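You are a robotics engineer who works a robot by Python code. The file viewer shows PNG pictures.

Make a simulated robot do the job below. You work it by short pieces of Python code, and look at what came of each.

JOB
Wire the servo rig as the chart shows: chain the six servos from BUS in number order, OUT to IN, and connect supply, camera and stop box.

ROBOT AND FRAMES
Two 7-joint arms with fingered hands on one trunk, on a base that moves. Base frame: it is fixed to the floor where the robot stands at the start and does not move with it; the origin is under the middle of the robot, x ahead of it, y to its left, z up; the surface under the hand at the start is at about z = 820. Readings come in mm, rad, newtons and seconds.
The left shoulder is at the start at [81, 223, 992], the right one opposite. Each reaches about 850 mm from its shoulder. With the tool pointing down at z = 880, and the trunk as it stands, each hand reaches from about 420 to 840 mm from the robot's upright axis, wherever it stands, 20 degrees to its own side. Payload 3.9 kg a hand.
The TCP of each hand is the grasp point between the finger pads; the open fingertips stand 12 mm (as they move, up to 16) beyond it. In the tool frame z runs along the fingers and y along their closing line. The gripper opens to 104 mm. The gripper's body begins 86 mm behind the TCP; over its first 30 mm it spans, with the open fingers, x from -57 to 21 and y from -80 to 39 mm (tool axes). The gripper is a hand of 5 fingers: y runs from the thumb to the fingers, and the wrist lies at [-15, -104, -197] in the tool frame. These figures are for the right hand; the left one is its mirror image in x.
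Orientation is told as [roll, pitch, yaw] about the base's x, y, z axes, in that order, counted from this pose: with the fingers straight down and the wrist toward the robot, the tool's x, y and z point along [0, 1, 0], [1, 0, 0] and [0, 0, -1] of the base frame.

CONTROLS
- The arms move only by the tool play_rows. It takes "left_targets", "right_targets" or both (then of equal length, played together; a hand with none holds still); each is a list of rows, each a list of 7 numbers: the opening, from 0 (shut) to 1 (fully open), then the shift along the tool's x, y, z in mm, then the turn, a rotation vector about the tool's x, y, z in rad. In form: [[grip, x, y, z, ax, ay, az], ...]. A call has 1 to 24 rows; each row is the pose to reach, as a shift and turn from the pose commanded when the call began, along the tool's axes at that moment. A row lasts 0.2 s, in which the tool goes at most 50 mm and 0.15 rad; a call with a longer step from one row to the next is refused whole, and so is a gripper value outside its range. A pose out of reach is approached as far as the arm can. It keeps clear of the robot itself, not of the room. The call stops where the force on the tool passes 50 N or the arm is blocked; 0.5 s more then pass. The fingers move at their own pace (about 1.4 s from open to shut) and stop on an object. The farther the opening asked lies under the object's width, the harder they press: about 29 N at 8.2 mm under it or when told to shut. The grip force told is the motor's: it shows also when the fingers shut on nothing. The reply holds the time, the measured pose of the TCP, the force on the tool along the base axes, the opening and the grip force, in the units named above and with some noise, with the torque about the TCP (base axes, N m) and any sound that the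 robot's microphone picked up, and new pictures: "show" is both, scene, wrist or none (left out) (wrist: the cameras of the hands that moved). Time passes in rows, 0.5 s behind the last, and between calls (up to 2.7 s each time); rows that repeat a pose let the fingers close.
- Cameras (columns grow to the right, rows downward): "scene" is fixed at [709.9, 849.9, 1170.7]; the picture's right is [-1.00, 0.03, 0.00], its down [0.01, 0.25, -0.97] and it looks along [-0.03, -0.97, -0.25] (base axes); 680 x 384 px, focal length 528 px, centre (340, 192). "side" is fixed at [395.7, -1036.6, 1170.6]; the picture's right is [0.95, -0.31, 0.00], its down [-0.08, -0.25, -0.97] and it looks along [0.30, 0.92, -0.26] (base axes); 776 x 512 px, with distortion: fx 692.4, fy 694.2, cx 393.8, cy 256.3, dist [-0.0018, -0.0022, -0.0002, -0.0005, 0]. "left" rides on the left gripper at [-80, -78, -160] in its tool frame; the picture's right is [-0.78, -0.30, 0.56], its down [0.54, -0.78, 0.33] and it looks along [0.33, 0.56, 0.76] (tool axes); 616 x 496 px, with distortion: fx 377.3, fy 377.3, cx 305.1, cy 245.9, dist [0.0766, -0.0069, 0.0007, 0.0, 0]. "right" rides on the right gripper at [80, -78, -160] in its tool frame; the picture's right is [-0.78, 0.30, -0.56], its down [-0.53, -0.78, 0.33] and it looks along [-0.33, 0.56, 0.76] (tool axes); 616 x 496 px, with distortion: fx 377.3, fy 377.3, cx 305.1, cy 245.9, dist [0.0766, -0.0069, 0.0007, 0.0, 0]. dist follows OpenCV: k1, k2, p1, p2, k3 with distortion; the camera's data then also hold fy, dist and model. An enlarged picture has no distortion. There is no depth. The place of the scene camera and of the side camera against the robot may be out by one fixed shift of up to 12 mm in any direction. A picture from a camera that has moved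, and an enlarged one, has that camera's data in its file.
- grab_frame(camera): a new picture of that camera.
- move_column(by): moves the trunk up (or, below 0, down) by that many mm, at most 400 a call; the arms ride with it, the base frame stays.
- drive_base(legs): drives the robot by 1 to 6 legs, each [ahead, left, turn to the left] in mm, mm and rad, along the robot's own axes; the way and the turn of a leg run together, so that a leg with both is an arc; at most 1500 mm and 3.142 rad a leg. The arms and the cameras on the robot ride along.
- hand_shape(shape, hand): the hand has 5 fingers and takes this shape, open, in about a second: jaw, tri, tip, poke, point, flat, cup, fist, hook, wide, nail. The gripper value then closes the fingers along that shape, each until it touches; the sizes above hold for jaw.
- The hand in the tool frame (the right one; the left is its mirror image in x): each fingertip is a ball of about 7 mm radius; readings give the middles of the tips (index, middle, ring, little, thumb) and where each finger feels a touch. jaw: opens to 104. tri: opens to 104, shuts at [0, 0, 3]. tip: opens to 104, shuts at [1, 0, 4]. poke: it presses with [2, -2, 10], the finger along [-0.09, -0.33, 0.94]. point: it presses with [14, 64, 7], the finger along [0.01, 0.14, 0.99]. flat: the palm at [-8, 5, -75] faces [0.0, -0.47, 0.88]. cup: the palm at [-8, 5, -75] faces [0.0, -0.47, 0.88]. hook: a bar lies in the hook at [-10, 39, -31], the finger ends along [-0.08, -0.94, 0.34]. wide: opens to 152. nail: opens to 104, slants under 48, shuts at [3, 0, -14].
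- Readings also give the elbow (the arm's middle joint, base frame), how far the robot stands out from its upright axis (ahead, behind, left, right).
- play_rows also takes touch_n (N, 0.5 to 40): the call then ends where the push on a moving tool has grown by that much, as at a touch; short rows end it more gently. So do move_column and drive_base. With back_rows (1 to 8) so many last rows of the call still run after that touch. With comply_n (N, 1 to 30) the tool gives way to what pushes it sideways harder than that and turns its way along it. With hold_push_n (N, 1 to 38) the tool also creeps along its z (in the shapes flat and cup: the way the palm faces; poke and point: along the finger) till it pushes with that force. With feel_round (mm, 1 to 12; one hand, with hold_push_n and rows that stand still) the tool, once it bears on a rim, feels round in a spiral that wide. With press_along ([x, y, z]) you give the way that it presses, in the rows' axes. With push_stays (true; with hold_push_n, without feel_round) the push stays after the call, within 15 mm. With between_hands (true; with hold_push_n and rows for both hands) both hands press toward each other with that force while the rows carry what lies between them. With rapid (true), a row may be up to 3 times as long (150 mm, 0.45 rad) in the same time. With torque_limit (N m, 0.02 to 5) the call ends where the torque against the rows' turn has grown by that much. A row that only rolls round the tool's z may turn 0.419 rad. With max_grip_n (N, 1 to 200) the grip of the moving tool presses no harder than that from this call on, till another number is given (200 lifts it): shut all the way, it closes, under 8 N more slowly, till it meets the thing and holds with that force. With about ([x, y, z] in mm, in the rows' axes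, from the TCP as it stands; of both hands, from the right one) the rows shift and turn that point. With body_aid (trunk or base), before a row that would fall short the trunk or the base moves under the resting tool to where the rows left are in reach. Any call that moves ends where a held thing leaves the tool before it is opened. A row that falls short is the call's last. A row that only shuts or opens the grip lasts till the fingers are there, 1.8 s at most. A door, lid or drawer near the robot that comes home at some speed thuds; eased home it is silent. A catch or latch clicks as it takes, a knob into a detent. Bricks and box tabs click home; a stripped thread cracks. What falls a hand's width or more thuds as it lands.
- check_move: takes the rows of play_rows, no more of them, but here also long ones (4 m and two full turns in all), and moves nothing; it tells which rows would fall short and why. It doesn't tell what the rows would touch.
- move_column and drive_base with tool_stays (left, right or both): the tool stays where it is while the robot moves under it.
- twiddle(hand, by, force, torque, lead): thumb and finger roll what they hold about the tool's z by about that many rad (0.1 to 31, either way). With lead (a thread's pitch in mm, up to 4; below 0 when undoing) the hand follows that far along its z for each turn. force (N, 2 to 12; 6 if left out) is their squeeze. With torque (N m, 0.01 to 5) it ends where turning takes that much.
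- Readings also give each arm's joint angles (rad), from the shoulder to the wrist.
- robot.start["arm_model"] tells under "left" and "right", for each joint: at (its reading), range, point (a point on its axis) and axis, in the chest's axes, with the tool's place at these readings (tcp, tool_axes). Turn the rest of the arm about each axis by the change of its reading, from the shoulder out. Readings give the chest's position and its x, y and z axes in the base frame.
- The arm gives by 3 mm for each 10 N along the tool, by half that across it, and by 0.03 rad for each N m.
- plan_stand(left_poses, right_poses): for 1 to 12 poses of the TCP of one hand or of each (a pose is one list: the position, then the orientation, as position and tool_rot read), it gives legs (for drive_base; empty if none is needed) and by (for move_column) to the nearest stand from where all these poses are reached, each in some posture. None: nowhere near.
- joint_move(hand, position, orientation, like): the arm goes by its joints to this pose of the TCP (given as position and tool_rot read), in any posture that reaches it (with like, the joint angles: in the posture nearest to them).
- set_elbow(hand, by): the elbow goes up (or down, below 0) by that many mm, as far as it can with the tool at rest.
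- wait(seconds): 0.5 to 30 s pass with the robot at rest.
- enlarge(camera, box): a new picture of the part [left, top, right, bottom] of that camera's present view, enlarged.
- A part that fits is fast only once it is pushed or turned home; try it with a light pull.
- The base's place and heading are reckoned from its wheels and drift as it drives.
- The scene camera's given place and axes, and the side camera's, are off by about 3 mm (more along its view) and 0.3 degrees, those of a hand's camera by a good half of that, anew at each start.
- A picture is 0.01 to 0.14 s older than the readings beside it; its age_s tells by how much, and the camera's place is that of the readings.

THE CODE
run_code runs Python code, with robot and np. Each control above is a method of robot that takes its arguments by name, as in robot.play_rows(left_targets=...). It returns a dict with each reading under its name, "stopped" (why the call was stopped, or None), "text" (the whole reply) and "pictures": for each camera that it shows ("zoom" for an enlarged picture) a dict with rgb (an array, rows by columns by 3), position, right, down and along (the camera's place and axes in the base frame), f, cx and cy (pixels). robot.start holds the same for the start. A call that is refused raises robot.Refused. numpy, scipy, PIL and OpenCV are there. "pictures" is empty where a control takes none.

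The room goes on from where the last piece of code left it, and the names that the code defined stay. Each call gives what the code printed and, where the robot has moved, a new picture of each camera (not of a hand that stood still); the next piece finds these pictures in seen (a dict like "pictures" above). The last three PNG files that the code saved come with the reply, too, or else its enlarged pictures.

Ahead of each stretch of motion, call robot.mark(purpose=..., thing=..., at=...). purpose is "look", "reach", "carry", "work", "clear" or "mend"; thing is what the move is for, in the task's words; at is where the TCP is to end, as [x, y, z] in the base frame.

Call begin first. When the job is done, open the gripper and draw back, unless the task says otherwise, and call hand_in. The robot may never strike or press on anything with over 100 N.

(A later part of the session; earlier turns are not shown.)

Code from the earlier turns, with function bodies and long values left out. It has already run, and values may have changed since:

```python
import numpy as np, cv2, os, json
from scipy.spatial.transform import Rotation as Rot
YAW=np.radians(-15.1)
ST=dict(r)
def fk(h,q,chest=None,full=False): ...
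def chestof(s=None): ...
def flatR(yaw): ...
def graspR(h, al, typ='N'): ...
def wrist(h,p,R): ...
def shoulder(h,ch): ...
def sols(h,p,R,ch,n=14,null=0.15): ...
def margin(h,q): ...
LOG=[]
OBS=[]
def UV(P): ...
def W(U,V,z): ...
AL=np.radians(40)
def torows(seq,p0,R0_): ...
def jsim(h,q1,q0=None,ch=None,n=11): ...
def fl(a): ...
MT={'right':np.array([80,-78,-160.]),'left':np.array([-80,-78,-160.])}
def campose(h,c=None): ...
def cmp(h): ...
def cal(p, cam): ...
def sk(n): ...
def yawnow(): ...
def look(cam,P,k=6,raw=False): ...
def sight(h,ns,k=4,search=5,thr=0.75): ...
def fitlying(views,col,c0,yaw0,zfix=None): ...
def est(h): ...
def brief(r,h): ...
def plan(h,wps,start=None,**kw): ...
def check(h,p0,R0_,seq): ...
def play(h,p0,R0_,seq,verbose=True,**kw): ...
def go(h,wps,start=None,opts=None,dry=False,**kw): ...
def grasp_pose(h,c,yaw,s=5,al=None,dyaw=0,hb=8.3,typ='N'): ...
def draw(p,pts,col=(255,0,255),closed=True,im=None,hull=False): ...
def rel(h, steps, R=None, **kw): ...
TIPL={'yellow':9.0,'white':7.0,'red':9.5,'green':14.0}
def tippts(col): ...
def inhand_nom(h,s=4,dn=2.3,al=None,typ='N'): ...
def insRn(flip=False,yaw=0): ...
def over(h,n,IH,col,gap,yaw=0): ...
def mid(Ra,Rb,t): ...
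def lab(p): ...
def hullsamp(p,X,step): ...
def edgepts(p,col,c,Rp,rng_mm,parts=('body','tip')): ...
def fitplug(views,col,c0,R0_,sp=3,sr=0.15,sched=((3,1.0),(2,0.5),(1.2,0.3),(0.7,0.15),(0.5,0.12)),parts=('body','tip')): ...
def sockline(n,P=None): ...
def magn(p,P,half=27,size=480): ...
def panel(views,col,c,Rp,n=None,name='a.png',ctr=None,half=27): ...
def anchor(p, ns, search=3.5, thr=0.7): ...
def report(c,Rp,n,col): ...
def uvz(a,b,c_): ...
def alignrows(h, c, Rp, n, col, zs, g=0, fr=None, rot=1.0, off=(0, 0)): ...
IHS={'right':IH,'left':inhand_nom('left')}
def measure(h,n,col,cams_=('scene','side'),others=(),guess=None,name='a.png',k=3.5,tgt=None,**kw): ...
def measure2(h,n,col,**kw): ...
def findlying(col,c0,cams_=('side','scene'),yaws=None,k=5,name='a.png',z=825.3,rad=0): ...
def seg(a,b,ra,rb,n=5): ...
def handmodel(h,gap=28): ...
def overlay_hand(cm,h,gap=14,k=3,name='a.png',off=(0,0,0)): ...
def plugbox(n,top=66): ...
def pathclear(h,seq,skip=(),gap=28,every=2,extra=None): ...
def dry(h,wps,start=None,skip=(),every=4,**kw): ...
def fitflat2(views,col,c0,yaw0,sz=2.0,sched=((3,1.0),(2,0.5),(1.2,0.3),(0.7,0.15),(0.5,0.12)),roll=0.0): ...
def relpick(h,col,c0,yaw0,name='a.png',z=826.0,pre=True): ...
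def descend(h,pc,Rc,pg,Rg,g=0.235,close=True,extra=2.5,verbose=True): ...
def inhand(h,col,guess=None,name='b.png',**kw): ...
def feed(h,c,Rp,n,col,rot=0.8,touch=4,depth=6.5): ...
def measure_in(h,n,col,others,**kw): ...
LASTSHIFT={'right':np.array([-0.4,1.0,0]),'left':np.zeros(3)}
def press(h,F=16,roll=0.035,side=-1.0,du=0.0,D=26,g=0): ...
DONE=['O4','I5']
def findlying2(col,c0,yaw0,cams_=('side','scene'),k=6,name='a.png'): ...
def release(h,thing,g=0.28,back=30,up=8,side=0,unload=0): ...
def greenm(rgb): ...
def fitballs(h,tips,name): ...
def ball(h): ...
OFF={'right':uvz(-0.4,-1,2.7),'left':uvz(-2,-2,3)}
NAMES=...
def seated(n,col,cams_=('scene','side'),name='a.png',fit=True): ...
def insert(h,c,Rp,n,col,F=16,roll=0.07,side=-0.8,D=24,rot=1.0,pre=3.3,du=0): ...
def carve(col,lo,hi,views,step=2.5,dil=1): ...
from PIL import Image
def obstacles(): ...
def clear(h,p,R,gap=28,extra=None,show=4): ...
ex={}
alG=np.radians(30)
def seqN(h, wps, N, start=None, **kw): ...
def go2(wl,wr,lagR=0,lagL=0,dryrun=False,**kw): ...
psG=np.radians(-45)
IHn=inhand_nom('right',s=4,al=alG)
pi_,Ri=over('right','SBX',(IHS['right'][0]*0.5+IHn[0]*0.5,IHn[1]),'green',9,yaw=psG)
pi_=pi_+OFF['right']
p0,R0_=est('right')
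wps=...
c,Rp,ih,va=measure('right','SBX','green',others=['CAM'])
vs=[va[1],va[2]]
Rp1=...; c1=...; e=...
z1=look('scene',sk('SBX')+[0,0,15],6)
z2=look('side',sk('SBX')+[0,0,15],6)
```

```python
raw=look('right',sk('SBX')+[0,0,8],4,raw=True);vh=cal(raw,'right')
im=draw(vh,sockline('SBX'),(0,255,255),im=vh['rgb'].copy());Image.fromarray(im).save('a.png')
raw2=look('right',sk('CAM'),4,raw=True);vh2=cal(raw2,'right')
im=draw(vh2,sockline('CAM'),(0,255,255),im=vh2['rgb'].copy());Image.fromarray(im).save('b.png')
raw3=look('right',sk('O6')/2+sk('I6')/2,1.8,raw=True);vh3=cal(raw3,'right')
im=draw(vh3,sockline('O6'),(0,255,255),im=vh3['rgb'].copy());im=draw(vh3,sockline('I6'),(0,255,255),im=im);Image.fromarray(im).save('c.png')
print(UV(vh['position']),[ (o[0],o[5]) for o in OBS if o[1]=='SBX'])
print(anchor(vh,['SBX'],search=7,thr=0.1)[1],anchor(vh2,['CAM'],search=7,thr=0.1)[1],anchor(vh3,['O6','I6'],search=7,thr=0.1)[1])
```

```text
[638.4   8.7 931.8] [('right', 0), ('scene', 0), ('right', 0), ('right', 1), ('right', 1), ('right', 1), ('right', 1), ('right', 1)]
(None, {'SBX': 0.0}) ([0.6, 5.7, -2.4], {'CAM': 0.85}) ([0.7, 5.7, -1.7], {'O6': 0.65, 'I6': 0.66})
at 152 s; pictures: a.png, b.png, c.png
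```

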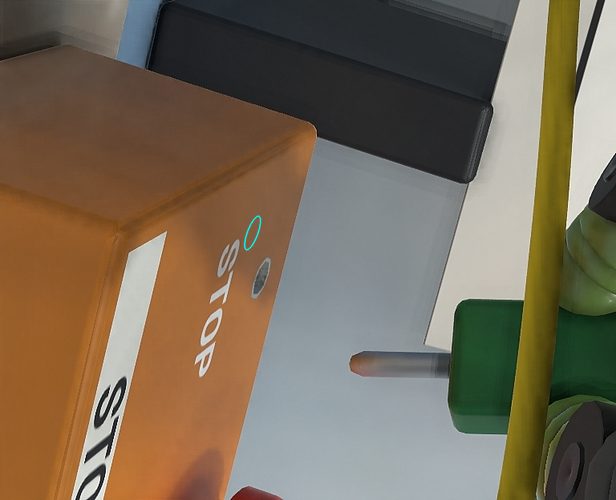

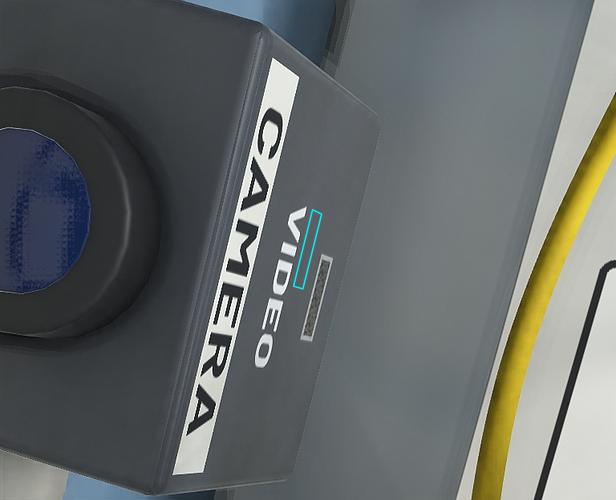

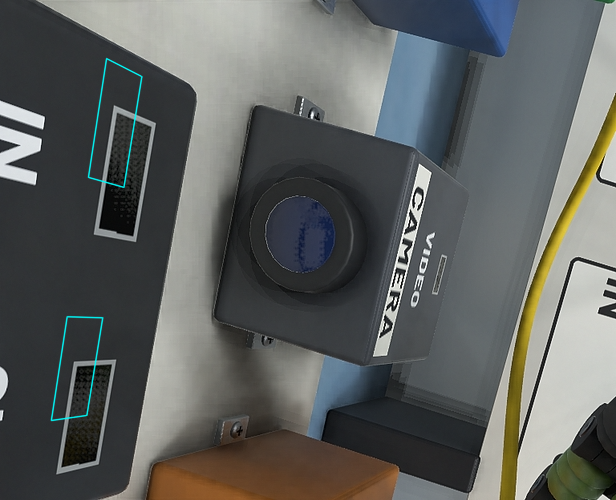

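```python
def hshift(h,ns,search=7,thr=0.6,k=4):
    D=[];A=[];bb=[]
    for n in ns:
        pc,Rc=campose(h);d=sk(n)-(pc+Rc@MT[h]);dist=np.linalg.norm(d)
        vh=cal(look(h,sk(n),float(np.clip(dist/55,1.5,k)),raw=True),h);q,i=anchor(vh,[n],search=search,thr=thr);print(n,i,end='; ')
        if i[0]:
            d/=dist;Pm=np.eye(3)-np.outer(d,d);w=i[1][n]**2;A.append(Pm*w);bb.append(Pm@np.array(q['position']-vh['position'])*w)
    print();return A,bb
def measure3(h,n,col,others,prior=None,guess=None,cams_=('scene','side'),name='a.png',search=4,yaw=0,**kw):
    # the hand camera is first set right on the sockets it sees; prior: its last known shift
    prior=LASTSHIFT[h] if prior is None else np.array(prior,float)
    p,R=est(h);c0=p+prior+R@IHS[h][0];tgt=(sk(n)+c0)/2
    raw=look(h,tgt,3.2,raw=True);vh=cal(raw,h);v0=dict(vh);v0['position']=vh['position']+prior
    q,i=anchor(v0,[n]+list(others),search=search,thr=0.62)
    if not i[0]:
        for o in others:
            r2=cal(look(h,sk(o),3.2,raw=True),h);r2['position']=r2['position']+prior;q2,i2=anchor(r2,[o],search=search,thr=0.62)
            if i2[0]: q=dict(v0);q['position']=v0['position']+np.array(i2[0]);i=('other picture',i2);break
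    shift=q['position']-vh['position'];pc,Rc=campose(h,raw)
    c0,Rp0=guess or (pc+shift+Rc@IHS[h][0],Rc@IHS[h][1]);va=[q]+[look(cm,tgt) for cm in cams_]
    c,Rp,e,E=fitplug(va,col,c0,Rp0,**kw);print('anchor',i,'shift',shift,'fit',e,'moved',c-c0);report(c,Rp,n,col);panel(va,col,c,Rp,n,name)
    ih=(Rc.T@(c-pc-shift),Rc.T@Rp);print('in hand',ih[0],np.degrees(Rot.from_matrix(ih[1]@graspR(h,AL)).as_rotvec()));LASTSHIFT[h]=shift
    return c,Rp,ih,va
print(LASTSHIFT)
c,Rp,ih,va=measure3('right','SBX','green',['CAM'],prior=[1.2,5.4,-2.2],guess=(c1,Rp1))
for ps in(-39,-45,-52):
    p,R=over('right','SBX',ih,'green',-14,yaw=np.radians(ps));print(ps,clear('right',p,R,12,ex),clear('right',p,R,24,ex,2))
```

```text
{'right': array([-0.4,  1. ,  0. ]), 'left': array([2.3, 3. , 0. ])}
anchor ([0.1, 0.3, -0.3], {'SBX': 0.86}) shift [ 1.29  5.67 -2.51] fit (0.1, [99, 65, 153]) moved [0.17 0.25 0.04]
tip - socket (u,v,z) [-2.23 -6.74 15.23] tilt about (u,v,z) deg [-16.8    4.   -39.45]
in hand [-1.75 -0.71 13.65] [  5.14   7.26 -16.61]
-39 [('stopbox', 3.1, [1, -13, 5]), ('button', 13.7, [1, -13, 5]), ('plugO4', 27.0, [0, -43, -48]), ('camera', 29.1, [2, 23, -15])] [('stopbox', 1.4, [1, -19, 5]), ('button', 10.1, [1, -19, 5])]
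-45 [('stopbox', 3.1, [1, -13, 5]), ('button', 15.3, [1, -13, 5]), ('servo6', 26.5, [85, -86, -171]), ('servo2', 27.5, [85, -86, -171])] [('stopbox', 1.4, [1, -19, 5]), ('button', 12.2, [1, -19, 5])]
-52 [('stopbox', 3.1, [1, -13, 5]), ('servo2', 14.5, [85, -86, -171]), ('button', 17.1, [1, -13, 5]), ('servo6', 25.7, [85, -86, -171])] [('stopbox', 1.4, [1, -19, 5]), ('servo2', 14.5, [85, -86, -171])]
at 152 s; pictures: a.png
```

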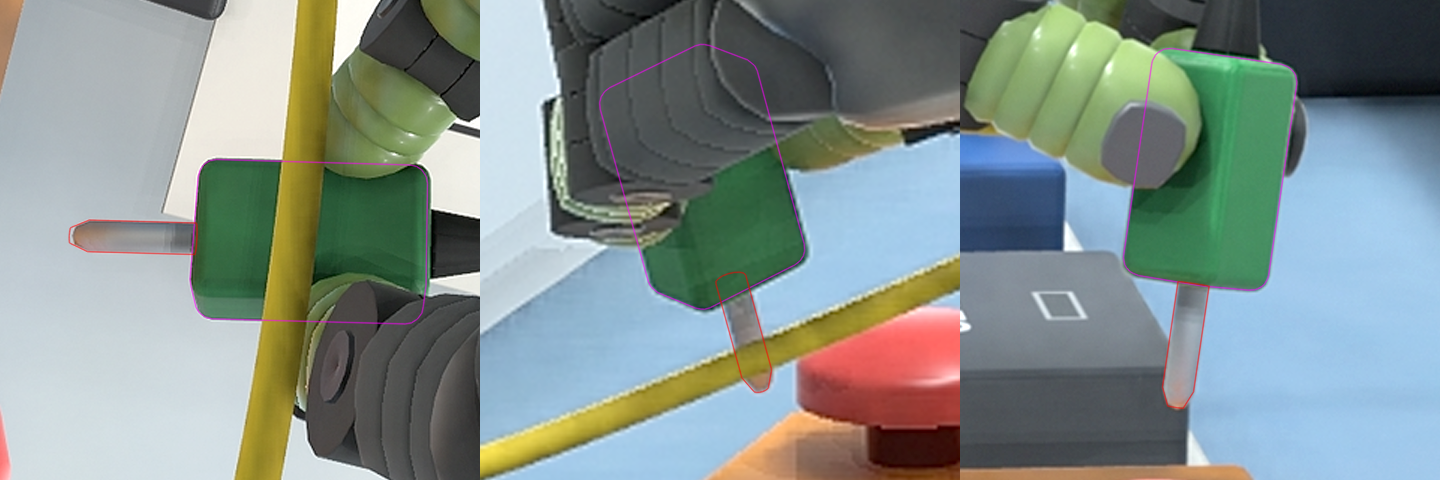

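```python
IHS['right']=ih
r=rel('right',alignrows('right',c,Rp,'SBX','green',[14,11,7,4.5],fr=[0.25,0.6,0.9]))
IHS['right']=inhand('right','green')
c,Rp,ih,va=measure3('right','SBX','green',['CAM'])
```

```text
t 153.7 pos [777.4, -273.1, 907.8] rot [-0.989, -0.28, 0.514] F [-0.4, -0.2, 0.0] T [-0.03, -0.02, -0.04] w 6.6 gf 13.4
  q [1.97, 0.459, -2.103, 1.714, 0.34, -1.312, 0.993] elbow [452.5, -445.1, 1123.0] tips [0.9, 11.5, 4.0] [-5.7, -13.1, 3.5]
  > right_touch: [[0.7, 7.0, 4.2], -, -, -, [-4.3, -7.8, 3.4]]
  > right joints allow a turn about the tool's z of: [1.222, -2.618]
in hand [-1.36 -0.7  13.25] rot vs 40deg grasp [  5.87   4.97 -12.82] (0.04, [95])
anchor ([-1.1, -1.6, 0.5], {'SBX': 0.78}) shift [ 0.24  4.11 -2.04] fit (0.08, [91, 74, 97]) moved [-0.2   0.19 -0.11]
tip - socket (u,v,z) [-0.6   0.29  4.31] tilt about (u,v,z) deg [  1.28  -0.77 -44.22]
in hand [-1.15 -0.8  13.08] [  7.74   6.58 -12.54]
at 154 s; pictures: scene, right, side, b.png, a.png
```

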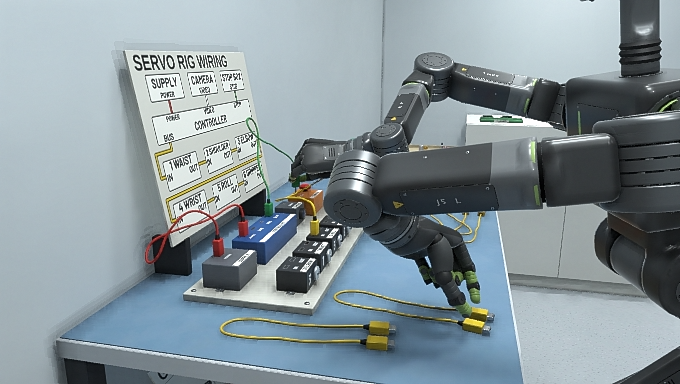

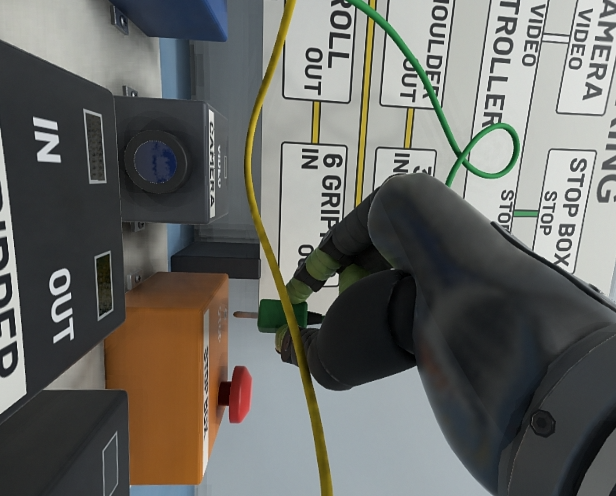

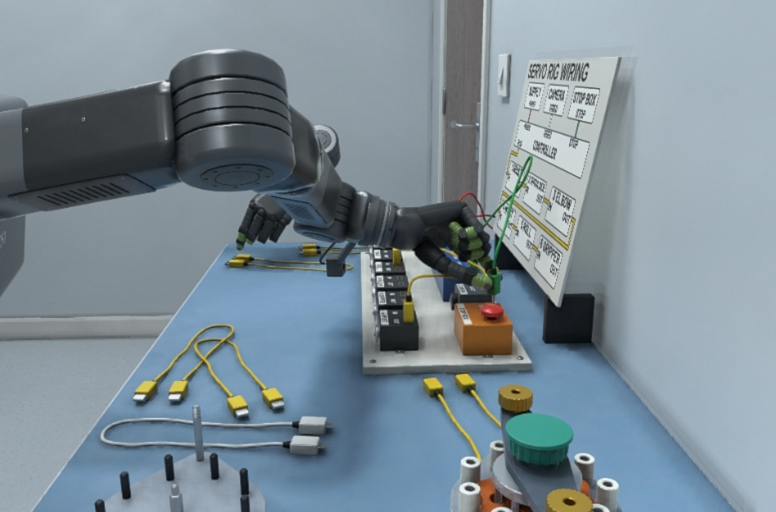

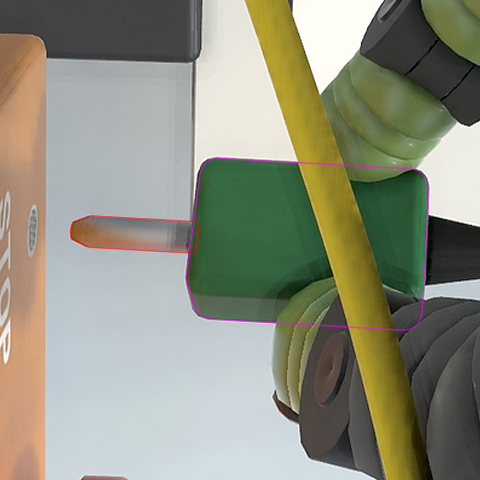

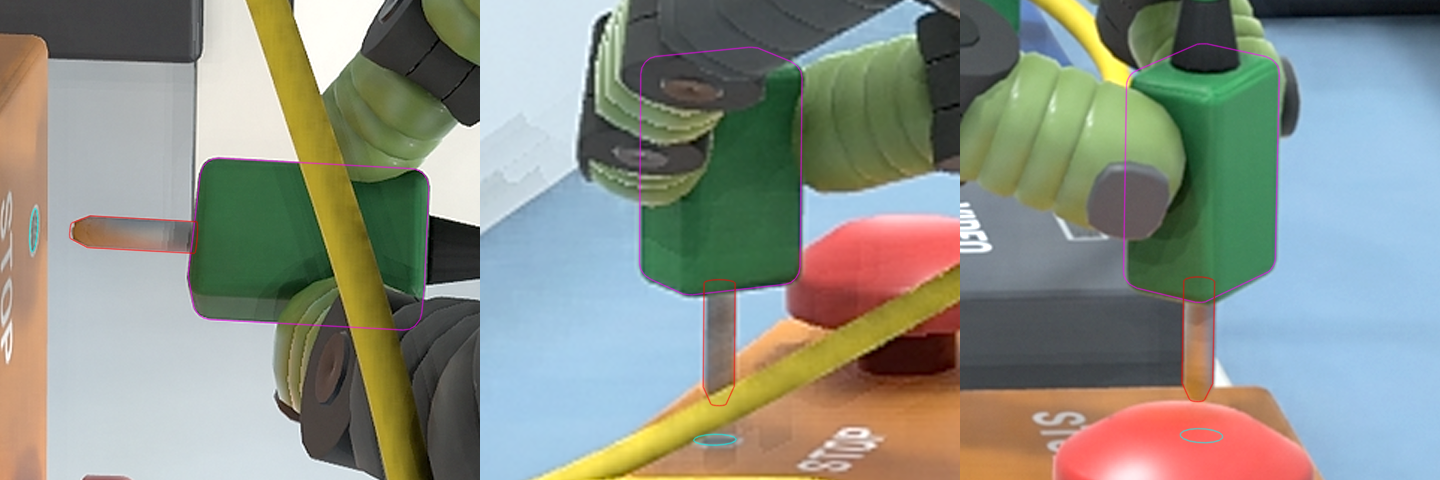

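```python
def insert(h,c,Rp,n,col,F=16,roll=0.07,side=-0.8,D=24,rot=1.0,pre=3.3,du=0,ps=0):
    sg=1 if h=='right' else -1;z0=(c+Rp[:,0]*(13+TIPL[col]))[2]-sk(n)[2];T=flatR(ps)
    if z0>4.5: zs=[z0*0.75,max(2.5,z0*0.45),2.0,0.8];fr=[0.5,0.9]
    else: zs=[z0-0.3,min(z0-1,0.8)];fr=[0.8]
    zs+=list(np.arange(-0.7,-pre-0.7,-1.5));st=alignrows(h,c,Rp,n,col,zs,fr=fr,rot=rot);g,d0,rv0=st[-1]
    for d in np.arange(2,D+0.1,2.0):
        f=min(1,d/10);st.append((0,d0+T@uvz(du*f,sg*side*f,-d),rv0+T@uvz(sg*roll*f,0,0)))
    robot.mark(purpose='work',thing='push the %s plug into %s'%(col,NAMES[n]),at=fl(est(h)[0]-[0,0,z0+TIPL[col]]))
    return rel(h,st[:24],touch_n=F)
IHS['right']=ih
r=insert('right',c,Rp,'SBX','green',F=13,roll=0.04,pre=7.5,rot=0,ps=np.radians(-44),D=20)
c,Rp=measure_in('right','SBX','green',[])
```

```text
STOPPED: stopped in row 17 (right hand): the force on the tool changed by as much as was asked; the commanded pose now lies on the row's line, as far along as the tool got
t 157.8 pos [778.2, -271.5, 889.9] rot [-0.989, -0.334, 0.518] F [1.6, 0.6, 2.8] T [0.08, -0.1, 0.0] w 4.2 gf 29.2
  q [1.906, 0.461, -2.101, 1.709, 0.239, -1.333, 1.059] elbow [455.2, -447.3, 1104.4] tips [0.9, 11.5, 4.0] [-12.0, -9.2, 0.1]
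  > right_touch: [[-0.2, 7.4, 3.9], -, -, -, [-9.5, -4.6, 1.6]]
  > right joints allow a turn about the tool's z of: [2.618, -2.793]
  > stopped in row 17 (right hand): the force on the tool changed by as much as was asked; the commanded pose now lies on the row's line, as far along as the tool got
anchor None fit (0.06, [5, 2, 45])
tip - socket (u,v,z) [ -0.63  -1.4  -10.8 ] tilt about (u,v,z) deg [ -7.38   1.37 -35.62]
at 158 s; pictures: scene, right, side, a.png
```

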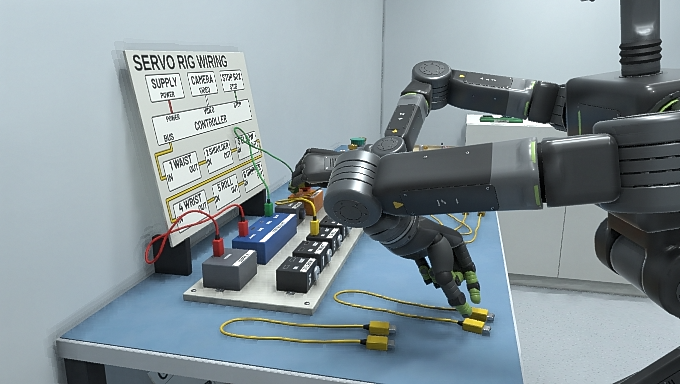

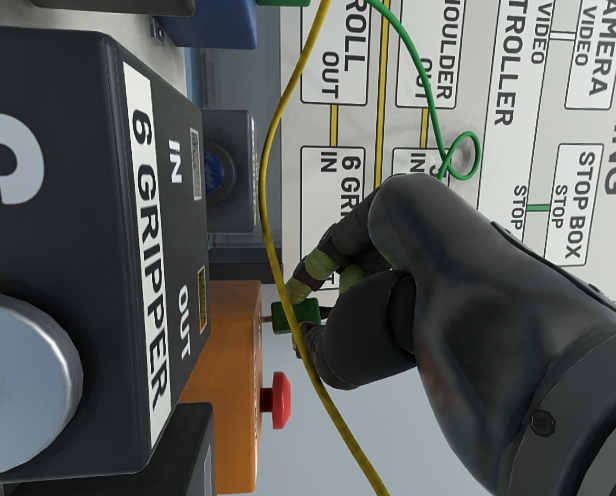

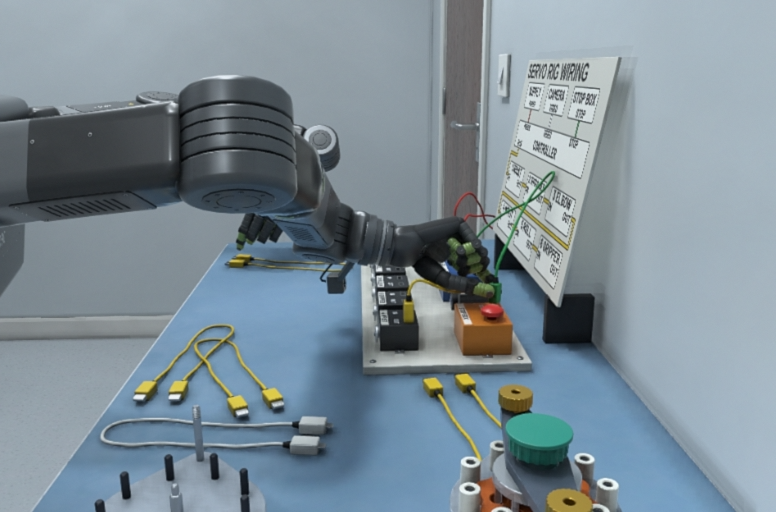

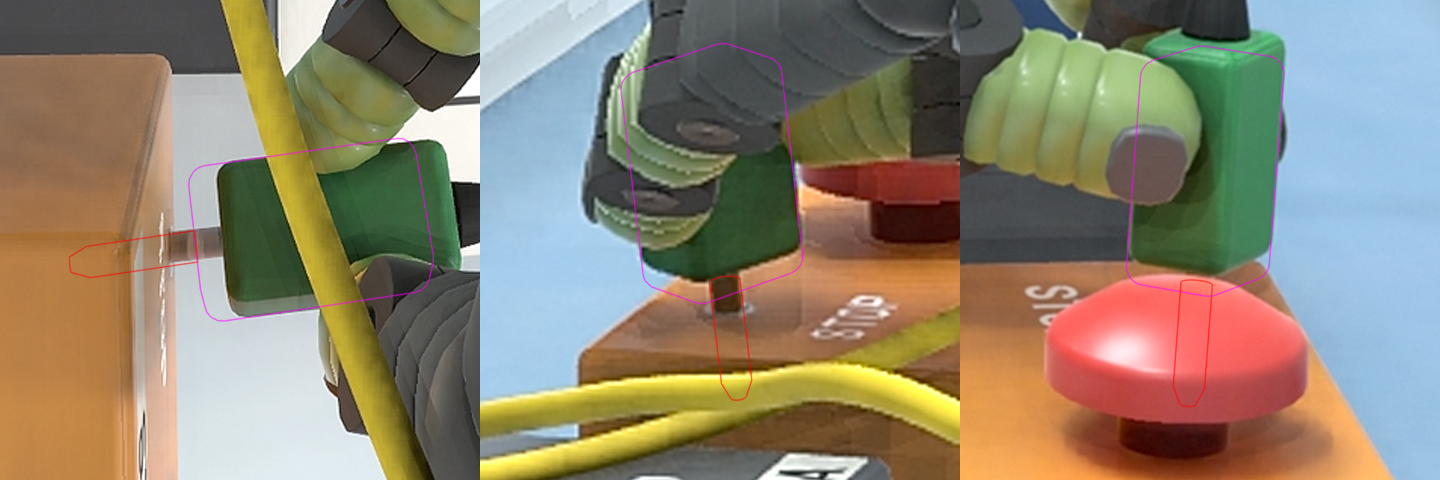

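```python
p,R=est('right');p=p+LASTSHIFT['right']
print(clear('right',p,R,12,ex,6))
c,Rp,e,E=fitplug([look(cm,sk('SBX')+[0,0,15]) for cm in('scene','side')],'green',c+[0,0,2.6],Rp,sp=2,parts=('body',));report(c,Rp,'SBX','green');print(e)
ih=inhand('right','green',guess=(R.T@(c-p),R.T@Rp),parts=('body',))
ft=np.array(ST['right_fingertips']);print('index, thumb in plug frame',ih[1].T@(ft[0]-ih[0]),ih[1].T@(ft[4]-ih[0]))
print('plug in rig',np.degrees(Rot.from_matrix(R@ih[1]@insRn(yaw=np.radians(-40)).T).as_rotvec()))
for l in LOG:
    if 'heard' in l.get('text',''): print(l['t'],[x for x in l['text'].split('\n') if 'heard' in x],l.get('right_force'),l.get('left_force'),l.get('right_fingertips',[0]*5)[4],l.get('left_fingertips',[0]*5)[4])
```

```text
[('stopbox', 1.8, [1, -13, 5]), ('button', 15.0, [1, -13, 5]), ('plugO4', 26.9, [0, -41, -57]), ('camera', 28.8, [2, 23, -15]), ('servo6', 31.3, [85, -86, -171]), ('servo4', 32.7, [0, -43, -48])]
tip - socket (u,v,z) [-0.56 -1.12 -8.22] tilt about (u,v,z) deg [ -7.85   1.12 -36.58]
(0.05, [8, 59])
in hand [-7.26  2.68 10.57] rot vs 40deg grasp [  8.07   2.37 -23.87] (0.03, [21])
index, thumb in plug frame [ -1.59 -10.45   8.7 ] [-4.71 14.01  7.39]
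plug in rig [-7.18  1.24  1.63]
37.8 ['heard: snap'] [-3.0, -1.8, 15.5] [0.0, 0.3, -0.3] [0.3, -10.1, 2.1] [0.0, -59.9, 1.8]
66.8 ['heard: snap'] [-1.4, -0.6, 3.9] [0.2, 0.3, 0.1] [-0.9, -13.3, 2.0] [0.0, -59.9, 1.8]
95.2 ['heard: snap'] [-0.4, 0.4, -0.1] [-3.5, -0.1, 4.3] [-0.7, -22.2, 3.1] [8.3, -9.8, 0.7]
114.6 ['heard: snap'] [-0.6, -1.2, 0.9] [-2.8, 1.4, 5.7] [-0.7, -22.2, 3.1] [0.5, -12.2, 1.5]
137.0 ['heard: snap'] [-0.2, -0.2, -0.9] [-3.8, -0.7, 3.7] [-0.7, -22.2, 3.1] [2.8, -10.0, 2.4]
at 158 s; pictures: b.png
```

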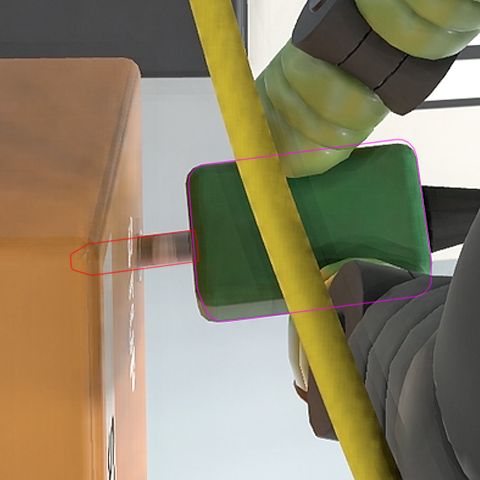

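```python
p,R=est('right');vd=ih[0]-MT['right'];vd/=np.linalg.norm(vd);iht=ih[0]-3.0*vd
shiftT=c-p-R@iht;print('shift',shiftT,LASTSHIFT['right'])
psG=np.radians(-40);T=flatR(psG)
IHn=inhand_nom('right',s=5,dn=1.5,al=alG);pt,Rt=over('right','SBX',IHn,'green',-8.2,yaw=psG)
pin=pt+Rt@ball('right');Rt2=Rot.from_rotvec(T@uvz(0.07,0,0)).as_matrix()@Rt;pt=pin-Rt2@ball('right')
d=pt-(shiftT+LASTSHIFT['right'])/2-p;rv=Rot.from_matrix(Rt2@R.T).as_rotvec();print(d,UV(d),rv,np.linalg.norm(rv),clear('right',pt,Rt2,23,ex))
```

```text
shift [ 2.36  2.89 -2.74] [ 0.24  4.11 -2.04]
[ 1.85 -6.43  9.04] [ 3.5 -5.7  9. ] [-0.19  0.19  0.08] 0.2814697657029477 [('button', 2.9, [1, -18, 5]), ('stopbox', 13.5, [1, -18, 5]), ('camera', 31.0, [2, 27, -15]), ('plugO4', 33.2, [0, -45, -48])]
at 158 s; pictures: none, as the robot has not moved
```

```python
psG=np.radians(-44);T=flatR(psG)
pt,Rt=over('right','SBX',IHn,'green',-8.2,yaw=psG)
pin=pt+Rt@ball('right');Rt2=Rot.from_rotvec(T@uvz(0.07,0,0)).as_matrix()@Rt;pt=pin-Rt2@ball('right')
d=pt-(shiftT+LASTSHIFT['right'])/2-p;rv=Rot.from_matrix(Rt2@R.T).as_rotvec();l_=T@uvz(0,1.5,0);print(UV(d),rv)
robot.mark(purpose='mend',thing='pinch the half-seated green plug squarely',at=fl(p+d))
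r=rel('right',[(0.2,d*0.15,rv*0.15),(0.2,d*0.55+l_*0.5,rv*0.55),(0.2,d*0.9+l_,rv*0.9),(0.2,d+l_,rv),(0.08,d+l_*0.3,rv),(0,d,rv),(0,d,rv)],R=R)
IHS['right']=IHn
c,Rp=measure_in('right','SBX','green',[])
```

```text
[ 3.7 -5.4  9. ] [-0.18  0.2   0.01]
t 160.7 pos [779.0, -280.0, 897.0] rot [-1.046, -0.063, 0.538] F [0.6, 0.4, 1.2] T [0.0, 0.03, 0.02] w 11.7 gf 29.3
  q [1.981, 0.421, -2.108, 1.641, 0.499, -1.272, 0.749] elbow [457.5, -435.1, 1125.8] tips [0.6, 12.8, 4.1] [0.9, -10.6, 2.6]
  > right_touch: [[0.8, 9.0, 4.2], -, -, -, [1.0, -7.1, 1.7]]
  > right joints allow a turn about the tool's z of: [1.396, -2.094]
anchor None fit (0.05, [26, 16, 37])
tip - socket (u,v,z) [-0.14  0.98 -7.95] tilt about (u,v,z) deg [  3.6   -0.06 -49.86]
at 161 s; pictures: scene, right, side, a.png
```

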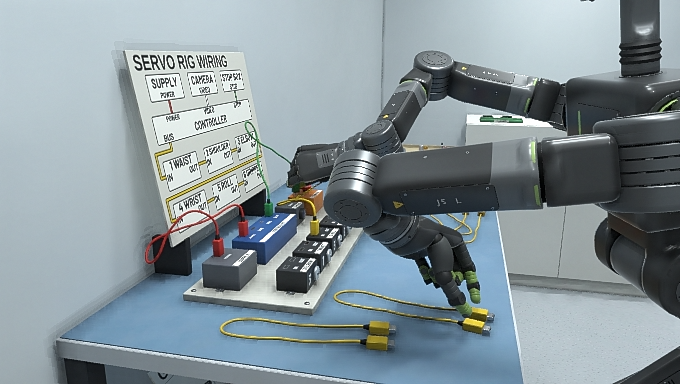

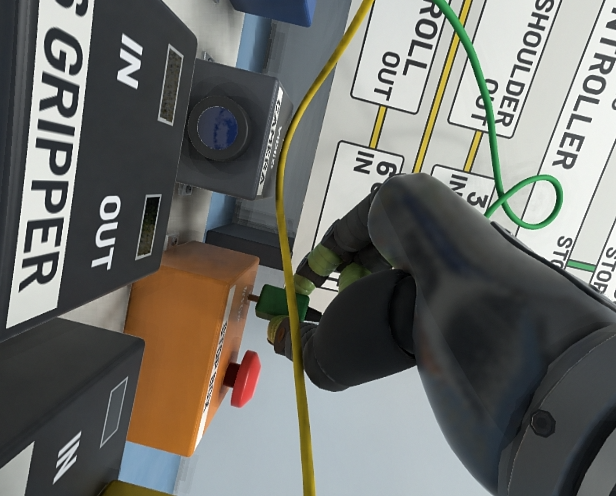

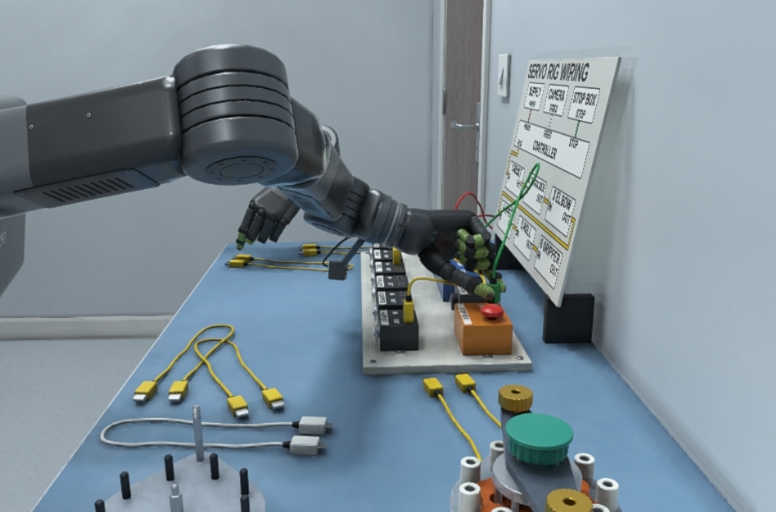

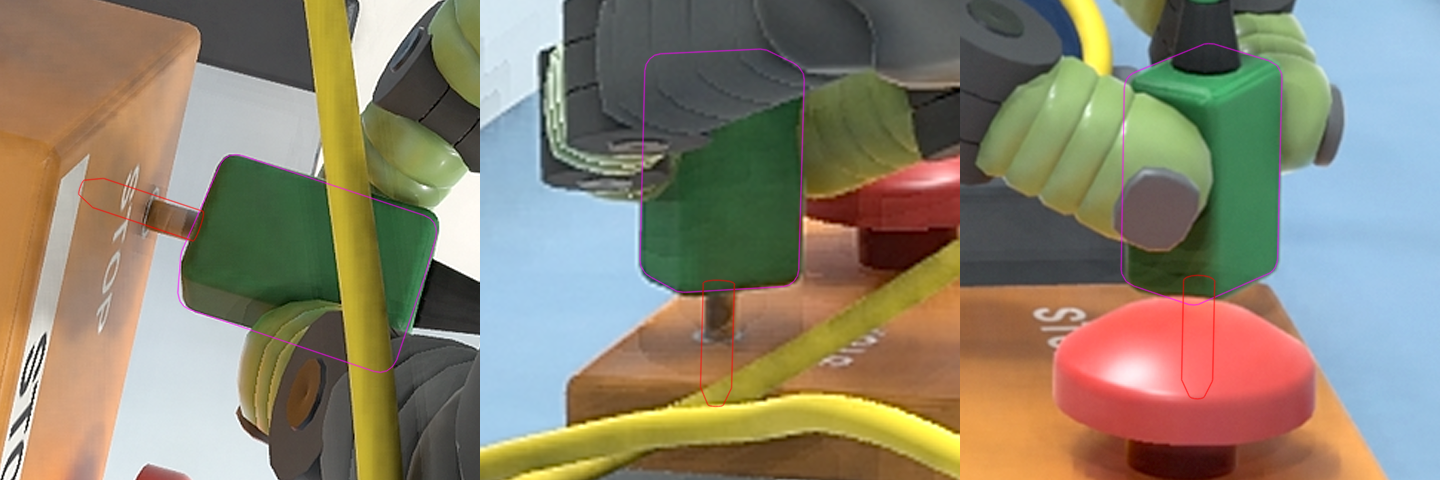

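```python
def press(h,F=16,roll=0.035,side=-1.0,du=0.0,D=26,g=0,ps=0):
    sg=1 if h=='right' else -1;st=[];T=flatR(ps)
    for d in np.arange(2,D+0.1,2.0):
        f=min(1,d/12);st.append((g,T@uvz(du*f,sg*side*f,-d),T@uvz(sg*roll*f,0,0)))
    return rel(h,st,touch_n=F)
p,R=est('right');print(clear('right',p+LASTSHIFT['right']-[0,0,7],R,12,ex))
robot.mark(purpose='work',thing='push the green plug into STOP BOX STOP',at=fl(p-[0,0,6]))
r=press('right',F=15,roll=0.02,side=0.5,D=20,ps=psG)
c,Rp=measure_in('right','SBX','green',[])
```

```text
[('stopbox', 5.8, [1, -13, 5]), ('button', 5.8, [1, -13, 5]), ('camera', 25.3, [4, 28, -28]), ('plugO4', 31.7, [0, -43, -48])]
STOPPED: stopped in row 10 (right hand): the force on the tool changed by as much as was asked; the commanded pose now lies on the row's line, as far along as the tool got
t 163.6 pos [779.7, -277.7, 885.6] rot [-1.047, -0.089, 0.535] F [-1.8, 0.4, 4.1] T [0.03, -0.06, 0.02] w 10.9 gf 28.9
  q [1.944, 0.412, -2.115, 1.628, 0.45, -1.278, 0.798] elbow [458.4, -433.1, 1120.8] tips [0.6, 12.8, 4.1] [-3.8, -10.6, 1.5]
  > right_touch: [[0.1, 9.3, 4.0], -, -, -, [-5.2, -6.4, 0.7]]
  > right joints allow a turn about the tool's z of: [2.269, -2.094]
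  > heard: snap
  > stopped in row 10 (right hand): the force on the tool changed by as much as was asked; the commanded pose now lies on the row's line, as far along as the tool got
anchor None fit (0.02, [0, 1, 18])
tip - socket (u,v,z) [  0.02   0.38 -13.71] tilt about (u,v,z) deg [  1.22   1.2  -44.51]
at 164 s; pictures: scene, right, side, a.png
```

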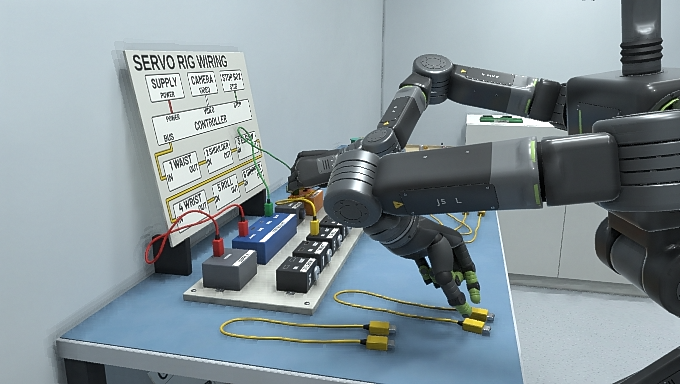

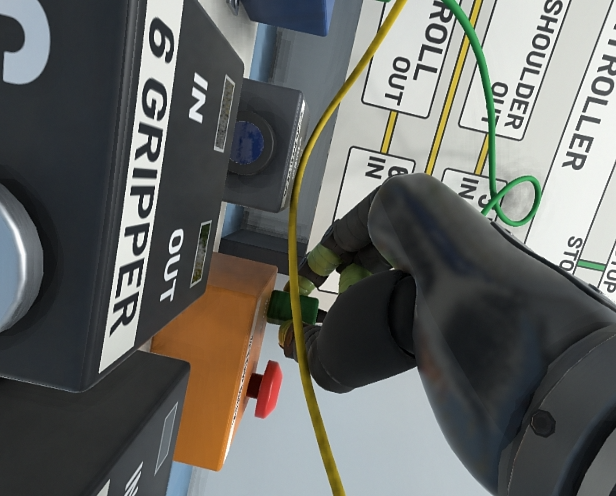

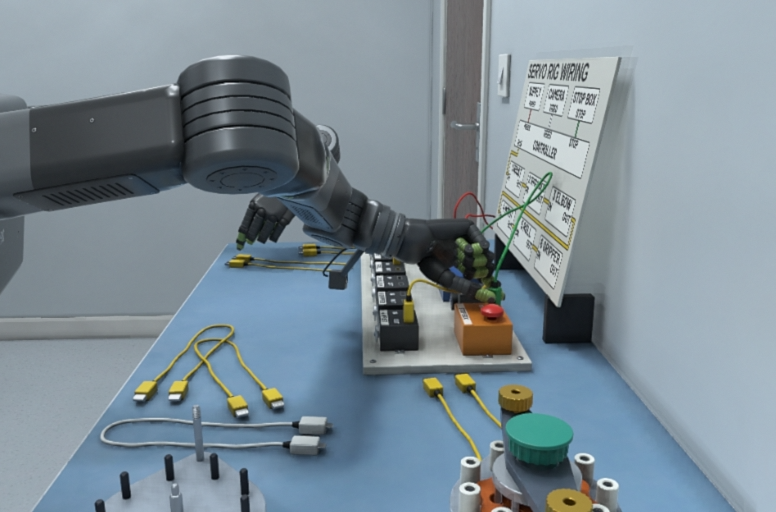

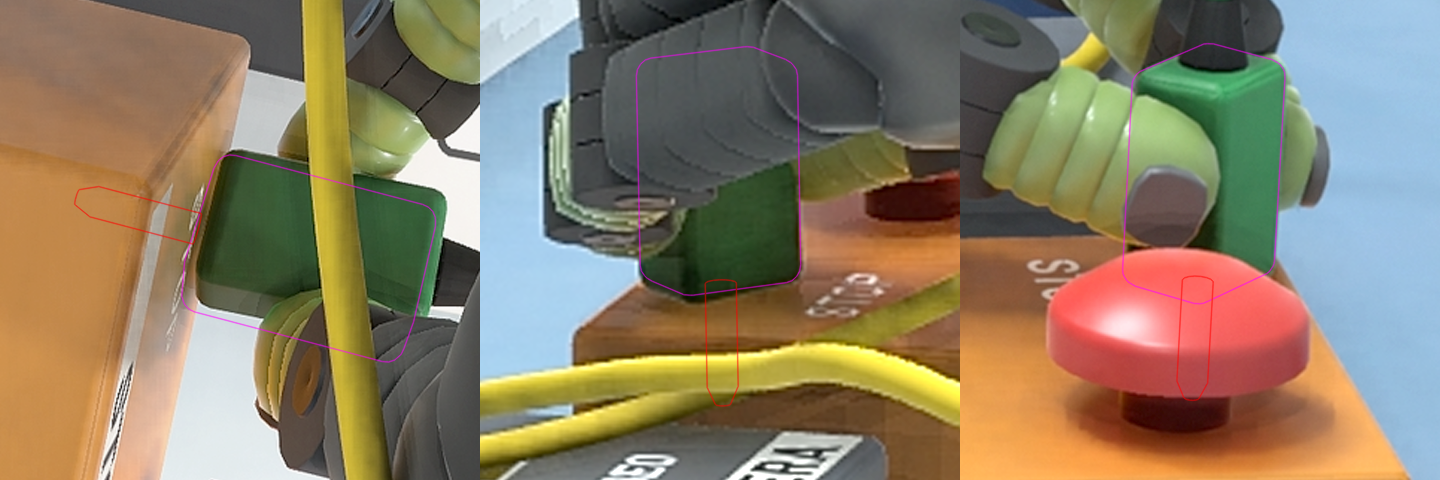

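```python
DONE.append('SBX')
ex={}
for n in DONE: ex.update(plugbox(n))
ch=chestof();print(ch[0],shoulder('right',ch),shoulder('left',ch))
cand={'W1':(611.8,-272,-7),'W2':(606.6,-308,-10),'E1':(737,-194,102),'E2':(775,-186,102)}
for k,(u,v,y) in cand.items():
    for al in(28,36):
        pg,Rg=grasp_pose('right',W(u,v,826.5),YAW+np.radians(y),al=np.radians(al),s=4)
        S_=sols('right',pg,Rg,ch,n=16)
        print(k,al,'d',np.linalg.norm(wrist('right',pg,Rg)-shoulder('right',ch)).round(),[c[:2] for c in clear('right',pg-[0,0,2.7],Rg,26,ex,3)])
        for q in S_: print('    ',q,round(margin('right',q),2),fk('right',q,ch,True)[2][3].round())
```

```text
[ 120.1  -93.3 1067.6] [ 156.66 -315.37 1062.52] [ 157.4   130.73 1061.48]
W1 28 d 306.0 [('table', 19.0), ('plate', 94.0), ('fix2', 129.0)]
     [-0.81  2.52  0.59  2.26  1.37 -1.58 -2.69] 0.05 [ 390. -497. 1205.]
     [ 0.45 -0.32  0.06  2.26 -1.22 -1.9   1.29] 0.08 [ 268. -213.  771.]
     [ 0.45 -0.33  0.06  2.26  1.91  1.89 -1.85] 0.07 [ 268. -211.  772.]
     [ 2.06  0.83 -2.21  2.26 -1.91  1.87  0.37] 0.13 [ 380. -546. 1130.]
     [ 2.13  0.79 -2.28  2.26  1.26 -1.82 -2.75] 0.19 [ 382. -539. 1145.]
W1 36 d 290.0 [('table', 11.5), ('plate', 95.5), ('fix2', 128.7)]
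     [ 2.12  0.74 -2.34  2.32  1.17 -1.84 -2.57] 0.17 [ 393. -527. 1146.]
     [ 0.35 -0.27 -0.02  2.32 -1.17 -1.83  1.45] 0.13 [ 238. -227.  757.]
     [ 2.07  0.77 -2.29  2.32 -1.99  1.88  0.55] 0.13 [ 391. -533. 1135.]
     [-0.87  2.54  0.6   2.32 -1.89  1.65  0.64] 0.02 [ 401. -491. 1193.]
     [ 0.35 -0.28 -0.01  2.32  1.97  1.82 -1.69] 0.12 [ 237. -224.  758.]
W2 28 d 297.0 [('table', 19.0), ('fix2', 95.4), ('plate', 121.5)]
     [ 0.47 -0.3   0.16  2.29 -1.2  -1.87  1.25] 0.1 [ 273. -221.  770.]
     [-0.75  2.44  0.5   2.29 -1.81  1.57  0.44] 0.13 [ 368. -520. 1207.]
     [ 2.05  0.96 -2.19  2.29 -1.96  1.92  0.33] 0.09 [ 350. -575. 1116.]
     [ 0.47 -0.31  0.17  2.29  1.94  1.86 -1.89] 0.09 [ 273. -219.  771.]
W2 36 d 281.0 [('table', 11.5), ('fix2', 95.4), ('plate', 122.8)]
     [ 2.08  0.9  -2.31  2.35  1.09 -1.9  -2.63] 0.1 [ 363. -563. 1126.]
     [ 2.04  0.92 -2.26  2.35 -2.07  1.94  0.49] 0.07 [ 360. -567. 1116.]
     [-0.81  2.47  0.5   2.35 -1.92  1.62  0.64] 0.09 [ 382. -511. 1199.]
     [ 0.35 -0.26  0.08  2.35 -1.14 -1.81  1.42] 0.15 [ 239. -235.  755.]
     [ 0.35 -0.27  0.09  2.35  2.    1.8  -1.73] 0.13 [ 239. -232.  756.]
E1 28 d 434.0 [('table', 19.0), ('plate', 34.1), ('stopbox', 64.1)]
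     [-0.82  2.09  0.55  1.75 -1.32  0.27 -2.45] 0.33 [ 307. -595. 1145.]
     [ 1.37  1.23 -1.32  1.75  1.43 -0.72  0.74] 0.76 [ 278. -618. 1023.]
     [-0.65  2.44  0.08  1.75 -2.05 -0.18 -1.44] 0.13 [ 349. -527. 1223.]
     [ 0.64  0.48  0.12  1.75  0.85 -1.57  0.33] 0.44 [ 310. -470.  817.]
     [-0.8   2.11  0.52  1.75  1.86 -0.25  0.66] 0.35 [ 309. -592. 1150.]
     [ 1.24  1.21 -1.16  1.75 -1.74  0.77 -2.41] 0.59 [ 277. -616. 1009.]
     [ 1.48  1.23 -1.47  1.75 -1.69  0.67 -2.39] 0.61 [ 280. -618. 1035.]
     [-0.66  2.37  0.15  1.75  0.72  0.12  2.02] 0.2 [ 341. -543. 1212.]
     [ 0.68  0.88 -0.27  1.75  1.14 -1.2   0.57] 0.76 [ 280. -565.  889.]
     [ 0.82 -0.    0.56  1.75 -2.8   1.88  3.  ] 0.0 [ 373. -326.  815.]
E1 36 d 446.0 [('table', 11.5), ('plate', 34.0), ('stopbox', 64.1)]
     [ 2.06 -0.17  2.26  1.7   2.07  1.4   1.75] 0.23 [ 468. -275. 1158.]
     [-0.7   2.32  0.15  1.7   0.87  0.26  1.9 ] 0.25 [ 338. -554. 1196.]
     [ 0.84 -0.02  0.67  1.71 -2.73  1.9   3.  ] 0.0 [ 377. -322.  819.]
     [ 0.79  1.1  -0.59  1.7  -1.7   0.88 -2.56] 0.44 [ 264. -603.  946.]
     [ 0.69  1.01 -0.4   1.7   1.37 -0.99  0.56] 0.81 [ 265. -589.  917.]
     [-0.95  2.    0.69  1.7   2.2  -0.28  0.3 ] 0.2 [ 295. -608. 1116.]
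     [ 1.73 -0.33  1.83  1.7  -0.76 -1.7  -1.15] 0.07 [ 473. -227. 1060.]
     [ 1.44 -0.36  1.47  1.7  -0.47 -1.88 -0.91] 0.04 [ 459. -220.  977.]
     [ 1.28  1.25 -1.27  1.7   1.64 -0.62  0.59] 0.81 [ 269. -620. 1016.]
     [ 1.97 -0.23  2.14  1.7  -0.99 -1.49 -1.33] 0.17 [ 472. -257. 1132.]
E2 28 d 471.0 [('table', 19.0), ('plate', 26.1), ('stopbox', 51.5)]
     [ 0.79  0.76 -0.28  1.59  1.08 -1.25  0.47] 0.75 [ 315. -538.  881.]
     [-0.74  2.53  0.09  1.59 -2.19 -0.26 -1.22] 0.04 [ 377. -503. 1217.]
     [-0.75  2.46  0.18  1.59  0.67  0.21  2.15] 0.11 [ 369. -520. 1206.]
     [ 1.63 -0.38  1.64  1.59  2.43  1.61  2.11] 0.02 [ 467. -213. 1033.]
     [ 1.36  1.12 -1.27  1.59 -1.67  0.76 -2.5 ] 0.5 [ 308. -602. 1011.]
     [ 1.42  1.12 -1.36  1.59  1.5  -0.73  0.65] 0.93 [ 309. -603. 1020.]
     [ 1.14  1.07 -0.95  1.59 -1.76  0.88 -2.52] 0.48 [ 306. -595.  977.]
     [-0.93  2.17  0.65  1.59  2.09 -0.29  0.45] 0.22 [ 336. -579. 1140.]
     [ 1.38 -0.35  1.3   1.59 -0.45 -1.75 -0.81] 0.05 [ 454. -221.  962.]
     [ 0.92  0.95 -0.6   1.59  1.25 -1.05  0.56] 0.92 [ 307. -576.  931.]
E2 36 d 481.0 [('table', 11.5), ('plate', 26.0), ('stopbox', 51.5)]
     [ 0.73  0.68 -0.12  1.54  1.14 -1.28  0.39] 0.73 [ 312. -520.  859.]
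     [ 0.91  1.   -0.64  1.54  1.44 -0.92  0.5 ] 0.97 [ 298. -584.  938.]
     [-0.8   2.39  0.21  1.54  0.76  0.32  2.08] 0.18 [ 365. -537. 1187.]
     [ 1.98 -0.17  2.19  1.54  2.11  1.39  1.89] 0.23 [ 474. -275. 1135.]
     [-1.08  2.08  0.83  1.54  2.35 -0.33  0.17] 0.07 [ 324. -594. 1108.]
     [ 1.25  1.13 -1.17  1.54 -1.48  0.7  -2.63] 0.37 [ 300. -604.  999.]
at 164 s; pictures: none, as the robot has not moved
```

```python
p0,R0_=est('right');T=flatR(psG)
pP,RP=grasp_pose('right',W(605,-270,935),YAW+np.radians(85),al=np.radians(30))
wps=[(p0+T@uvz(-22,1.5,34),R0_,0.22),(W(745,-80,1000),mid(R0_,RP,0.2),0.25),(W(640,-220,1000),mid(R0_,RP,0.75),0.27),(pP,RP,0.27)]
seq=dry('right',wps,start=(p0+T@uvz(0,1.5,4),R0_),v=36,w=0.13,skip=['SBX'])
```

```text
17 rows; every row is in reach
0 [ 778. -271.  899.] [ 1.96  0.4  -2.1   1.63  0.48 -1.28  0.78] m 0.46 el [ 458. -428. 1126.] err 0.0 0.0
4 [ 701. -274.  990.] [ 2.15  0.59 -1.9   1.91  0.78 -1.44  0.86] m 0.57 el [ 416. -483. 1173.] err 0.0 0.0
8 [ 626. -328. 1000.] [ 2.18  0.96 -1.75  2.15  1.   -1.42  1.08] m 0.37 el [ 340. -573. 1150.] err 0.0 0.0
12 [ 555. -385.  989.] [ 2.18  1.41 -1.66  2.3   1.24 -1.26  1.19] m 0.22 el [ 223. -635. 1094.] err 0.0 0.0
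16 [ 511. -426.  942.] [ 2.1   1.77 -1.74  2.33  1.37 -1.01  1.16] m 0.18 el [ 116. -640. 1044.] err 0.0 0.0
clear [('button', 9.1, 0, [1, -14, 5]), ('stopbox', 15.7, 0, [1, -14, 5]), ('plugO4', 33.7, 0, [0, -43, -48]), ('camera', 33.7, 0, [3, 26, -22]), ('servo6', 41.4, 0, [85, -86, -171]), ('servo4', 50.7, 0, [0, -43, -48])]
at 164 s; pictures: scene, side
```

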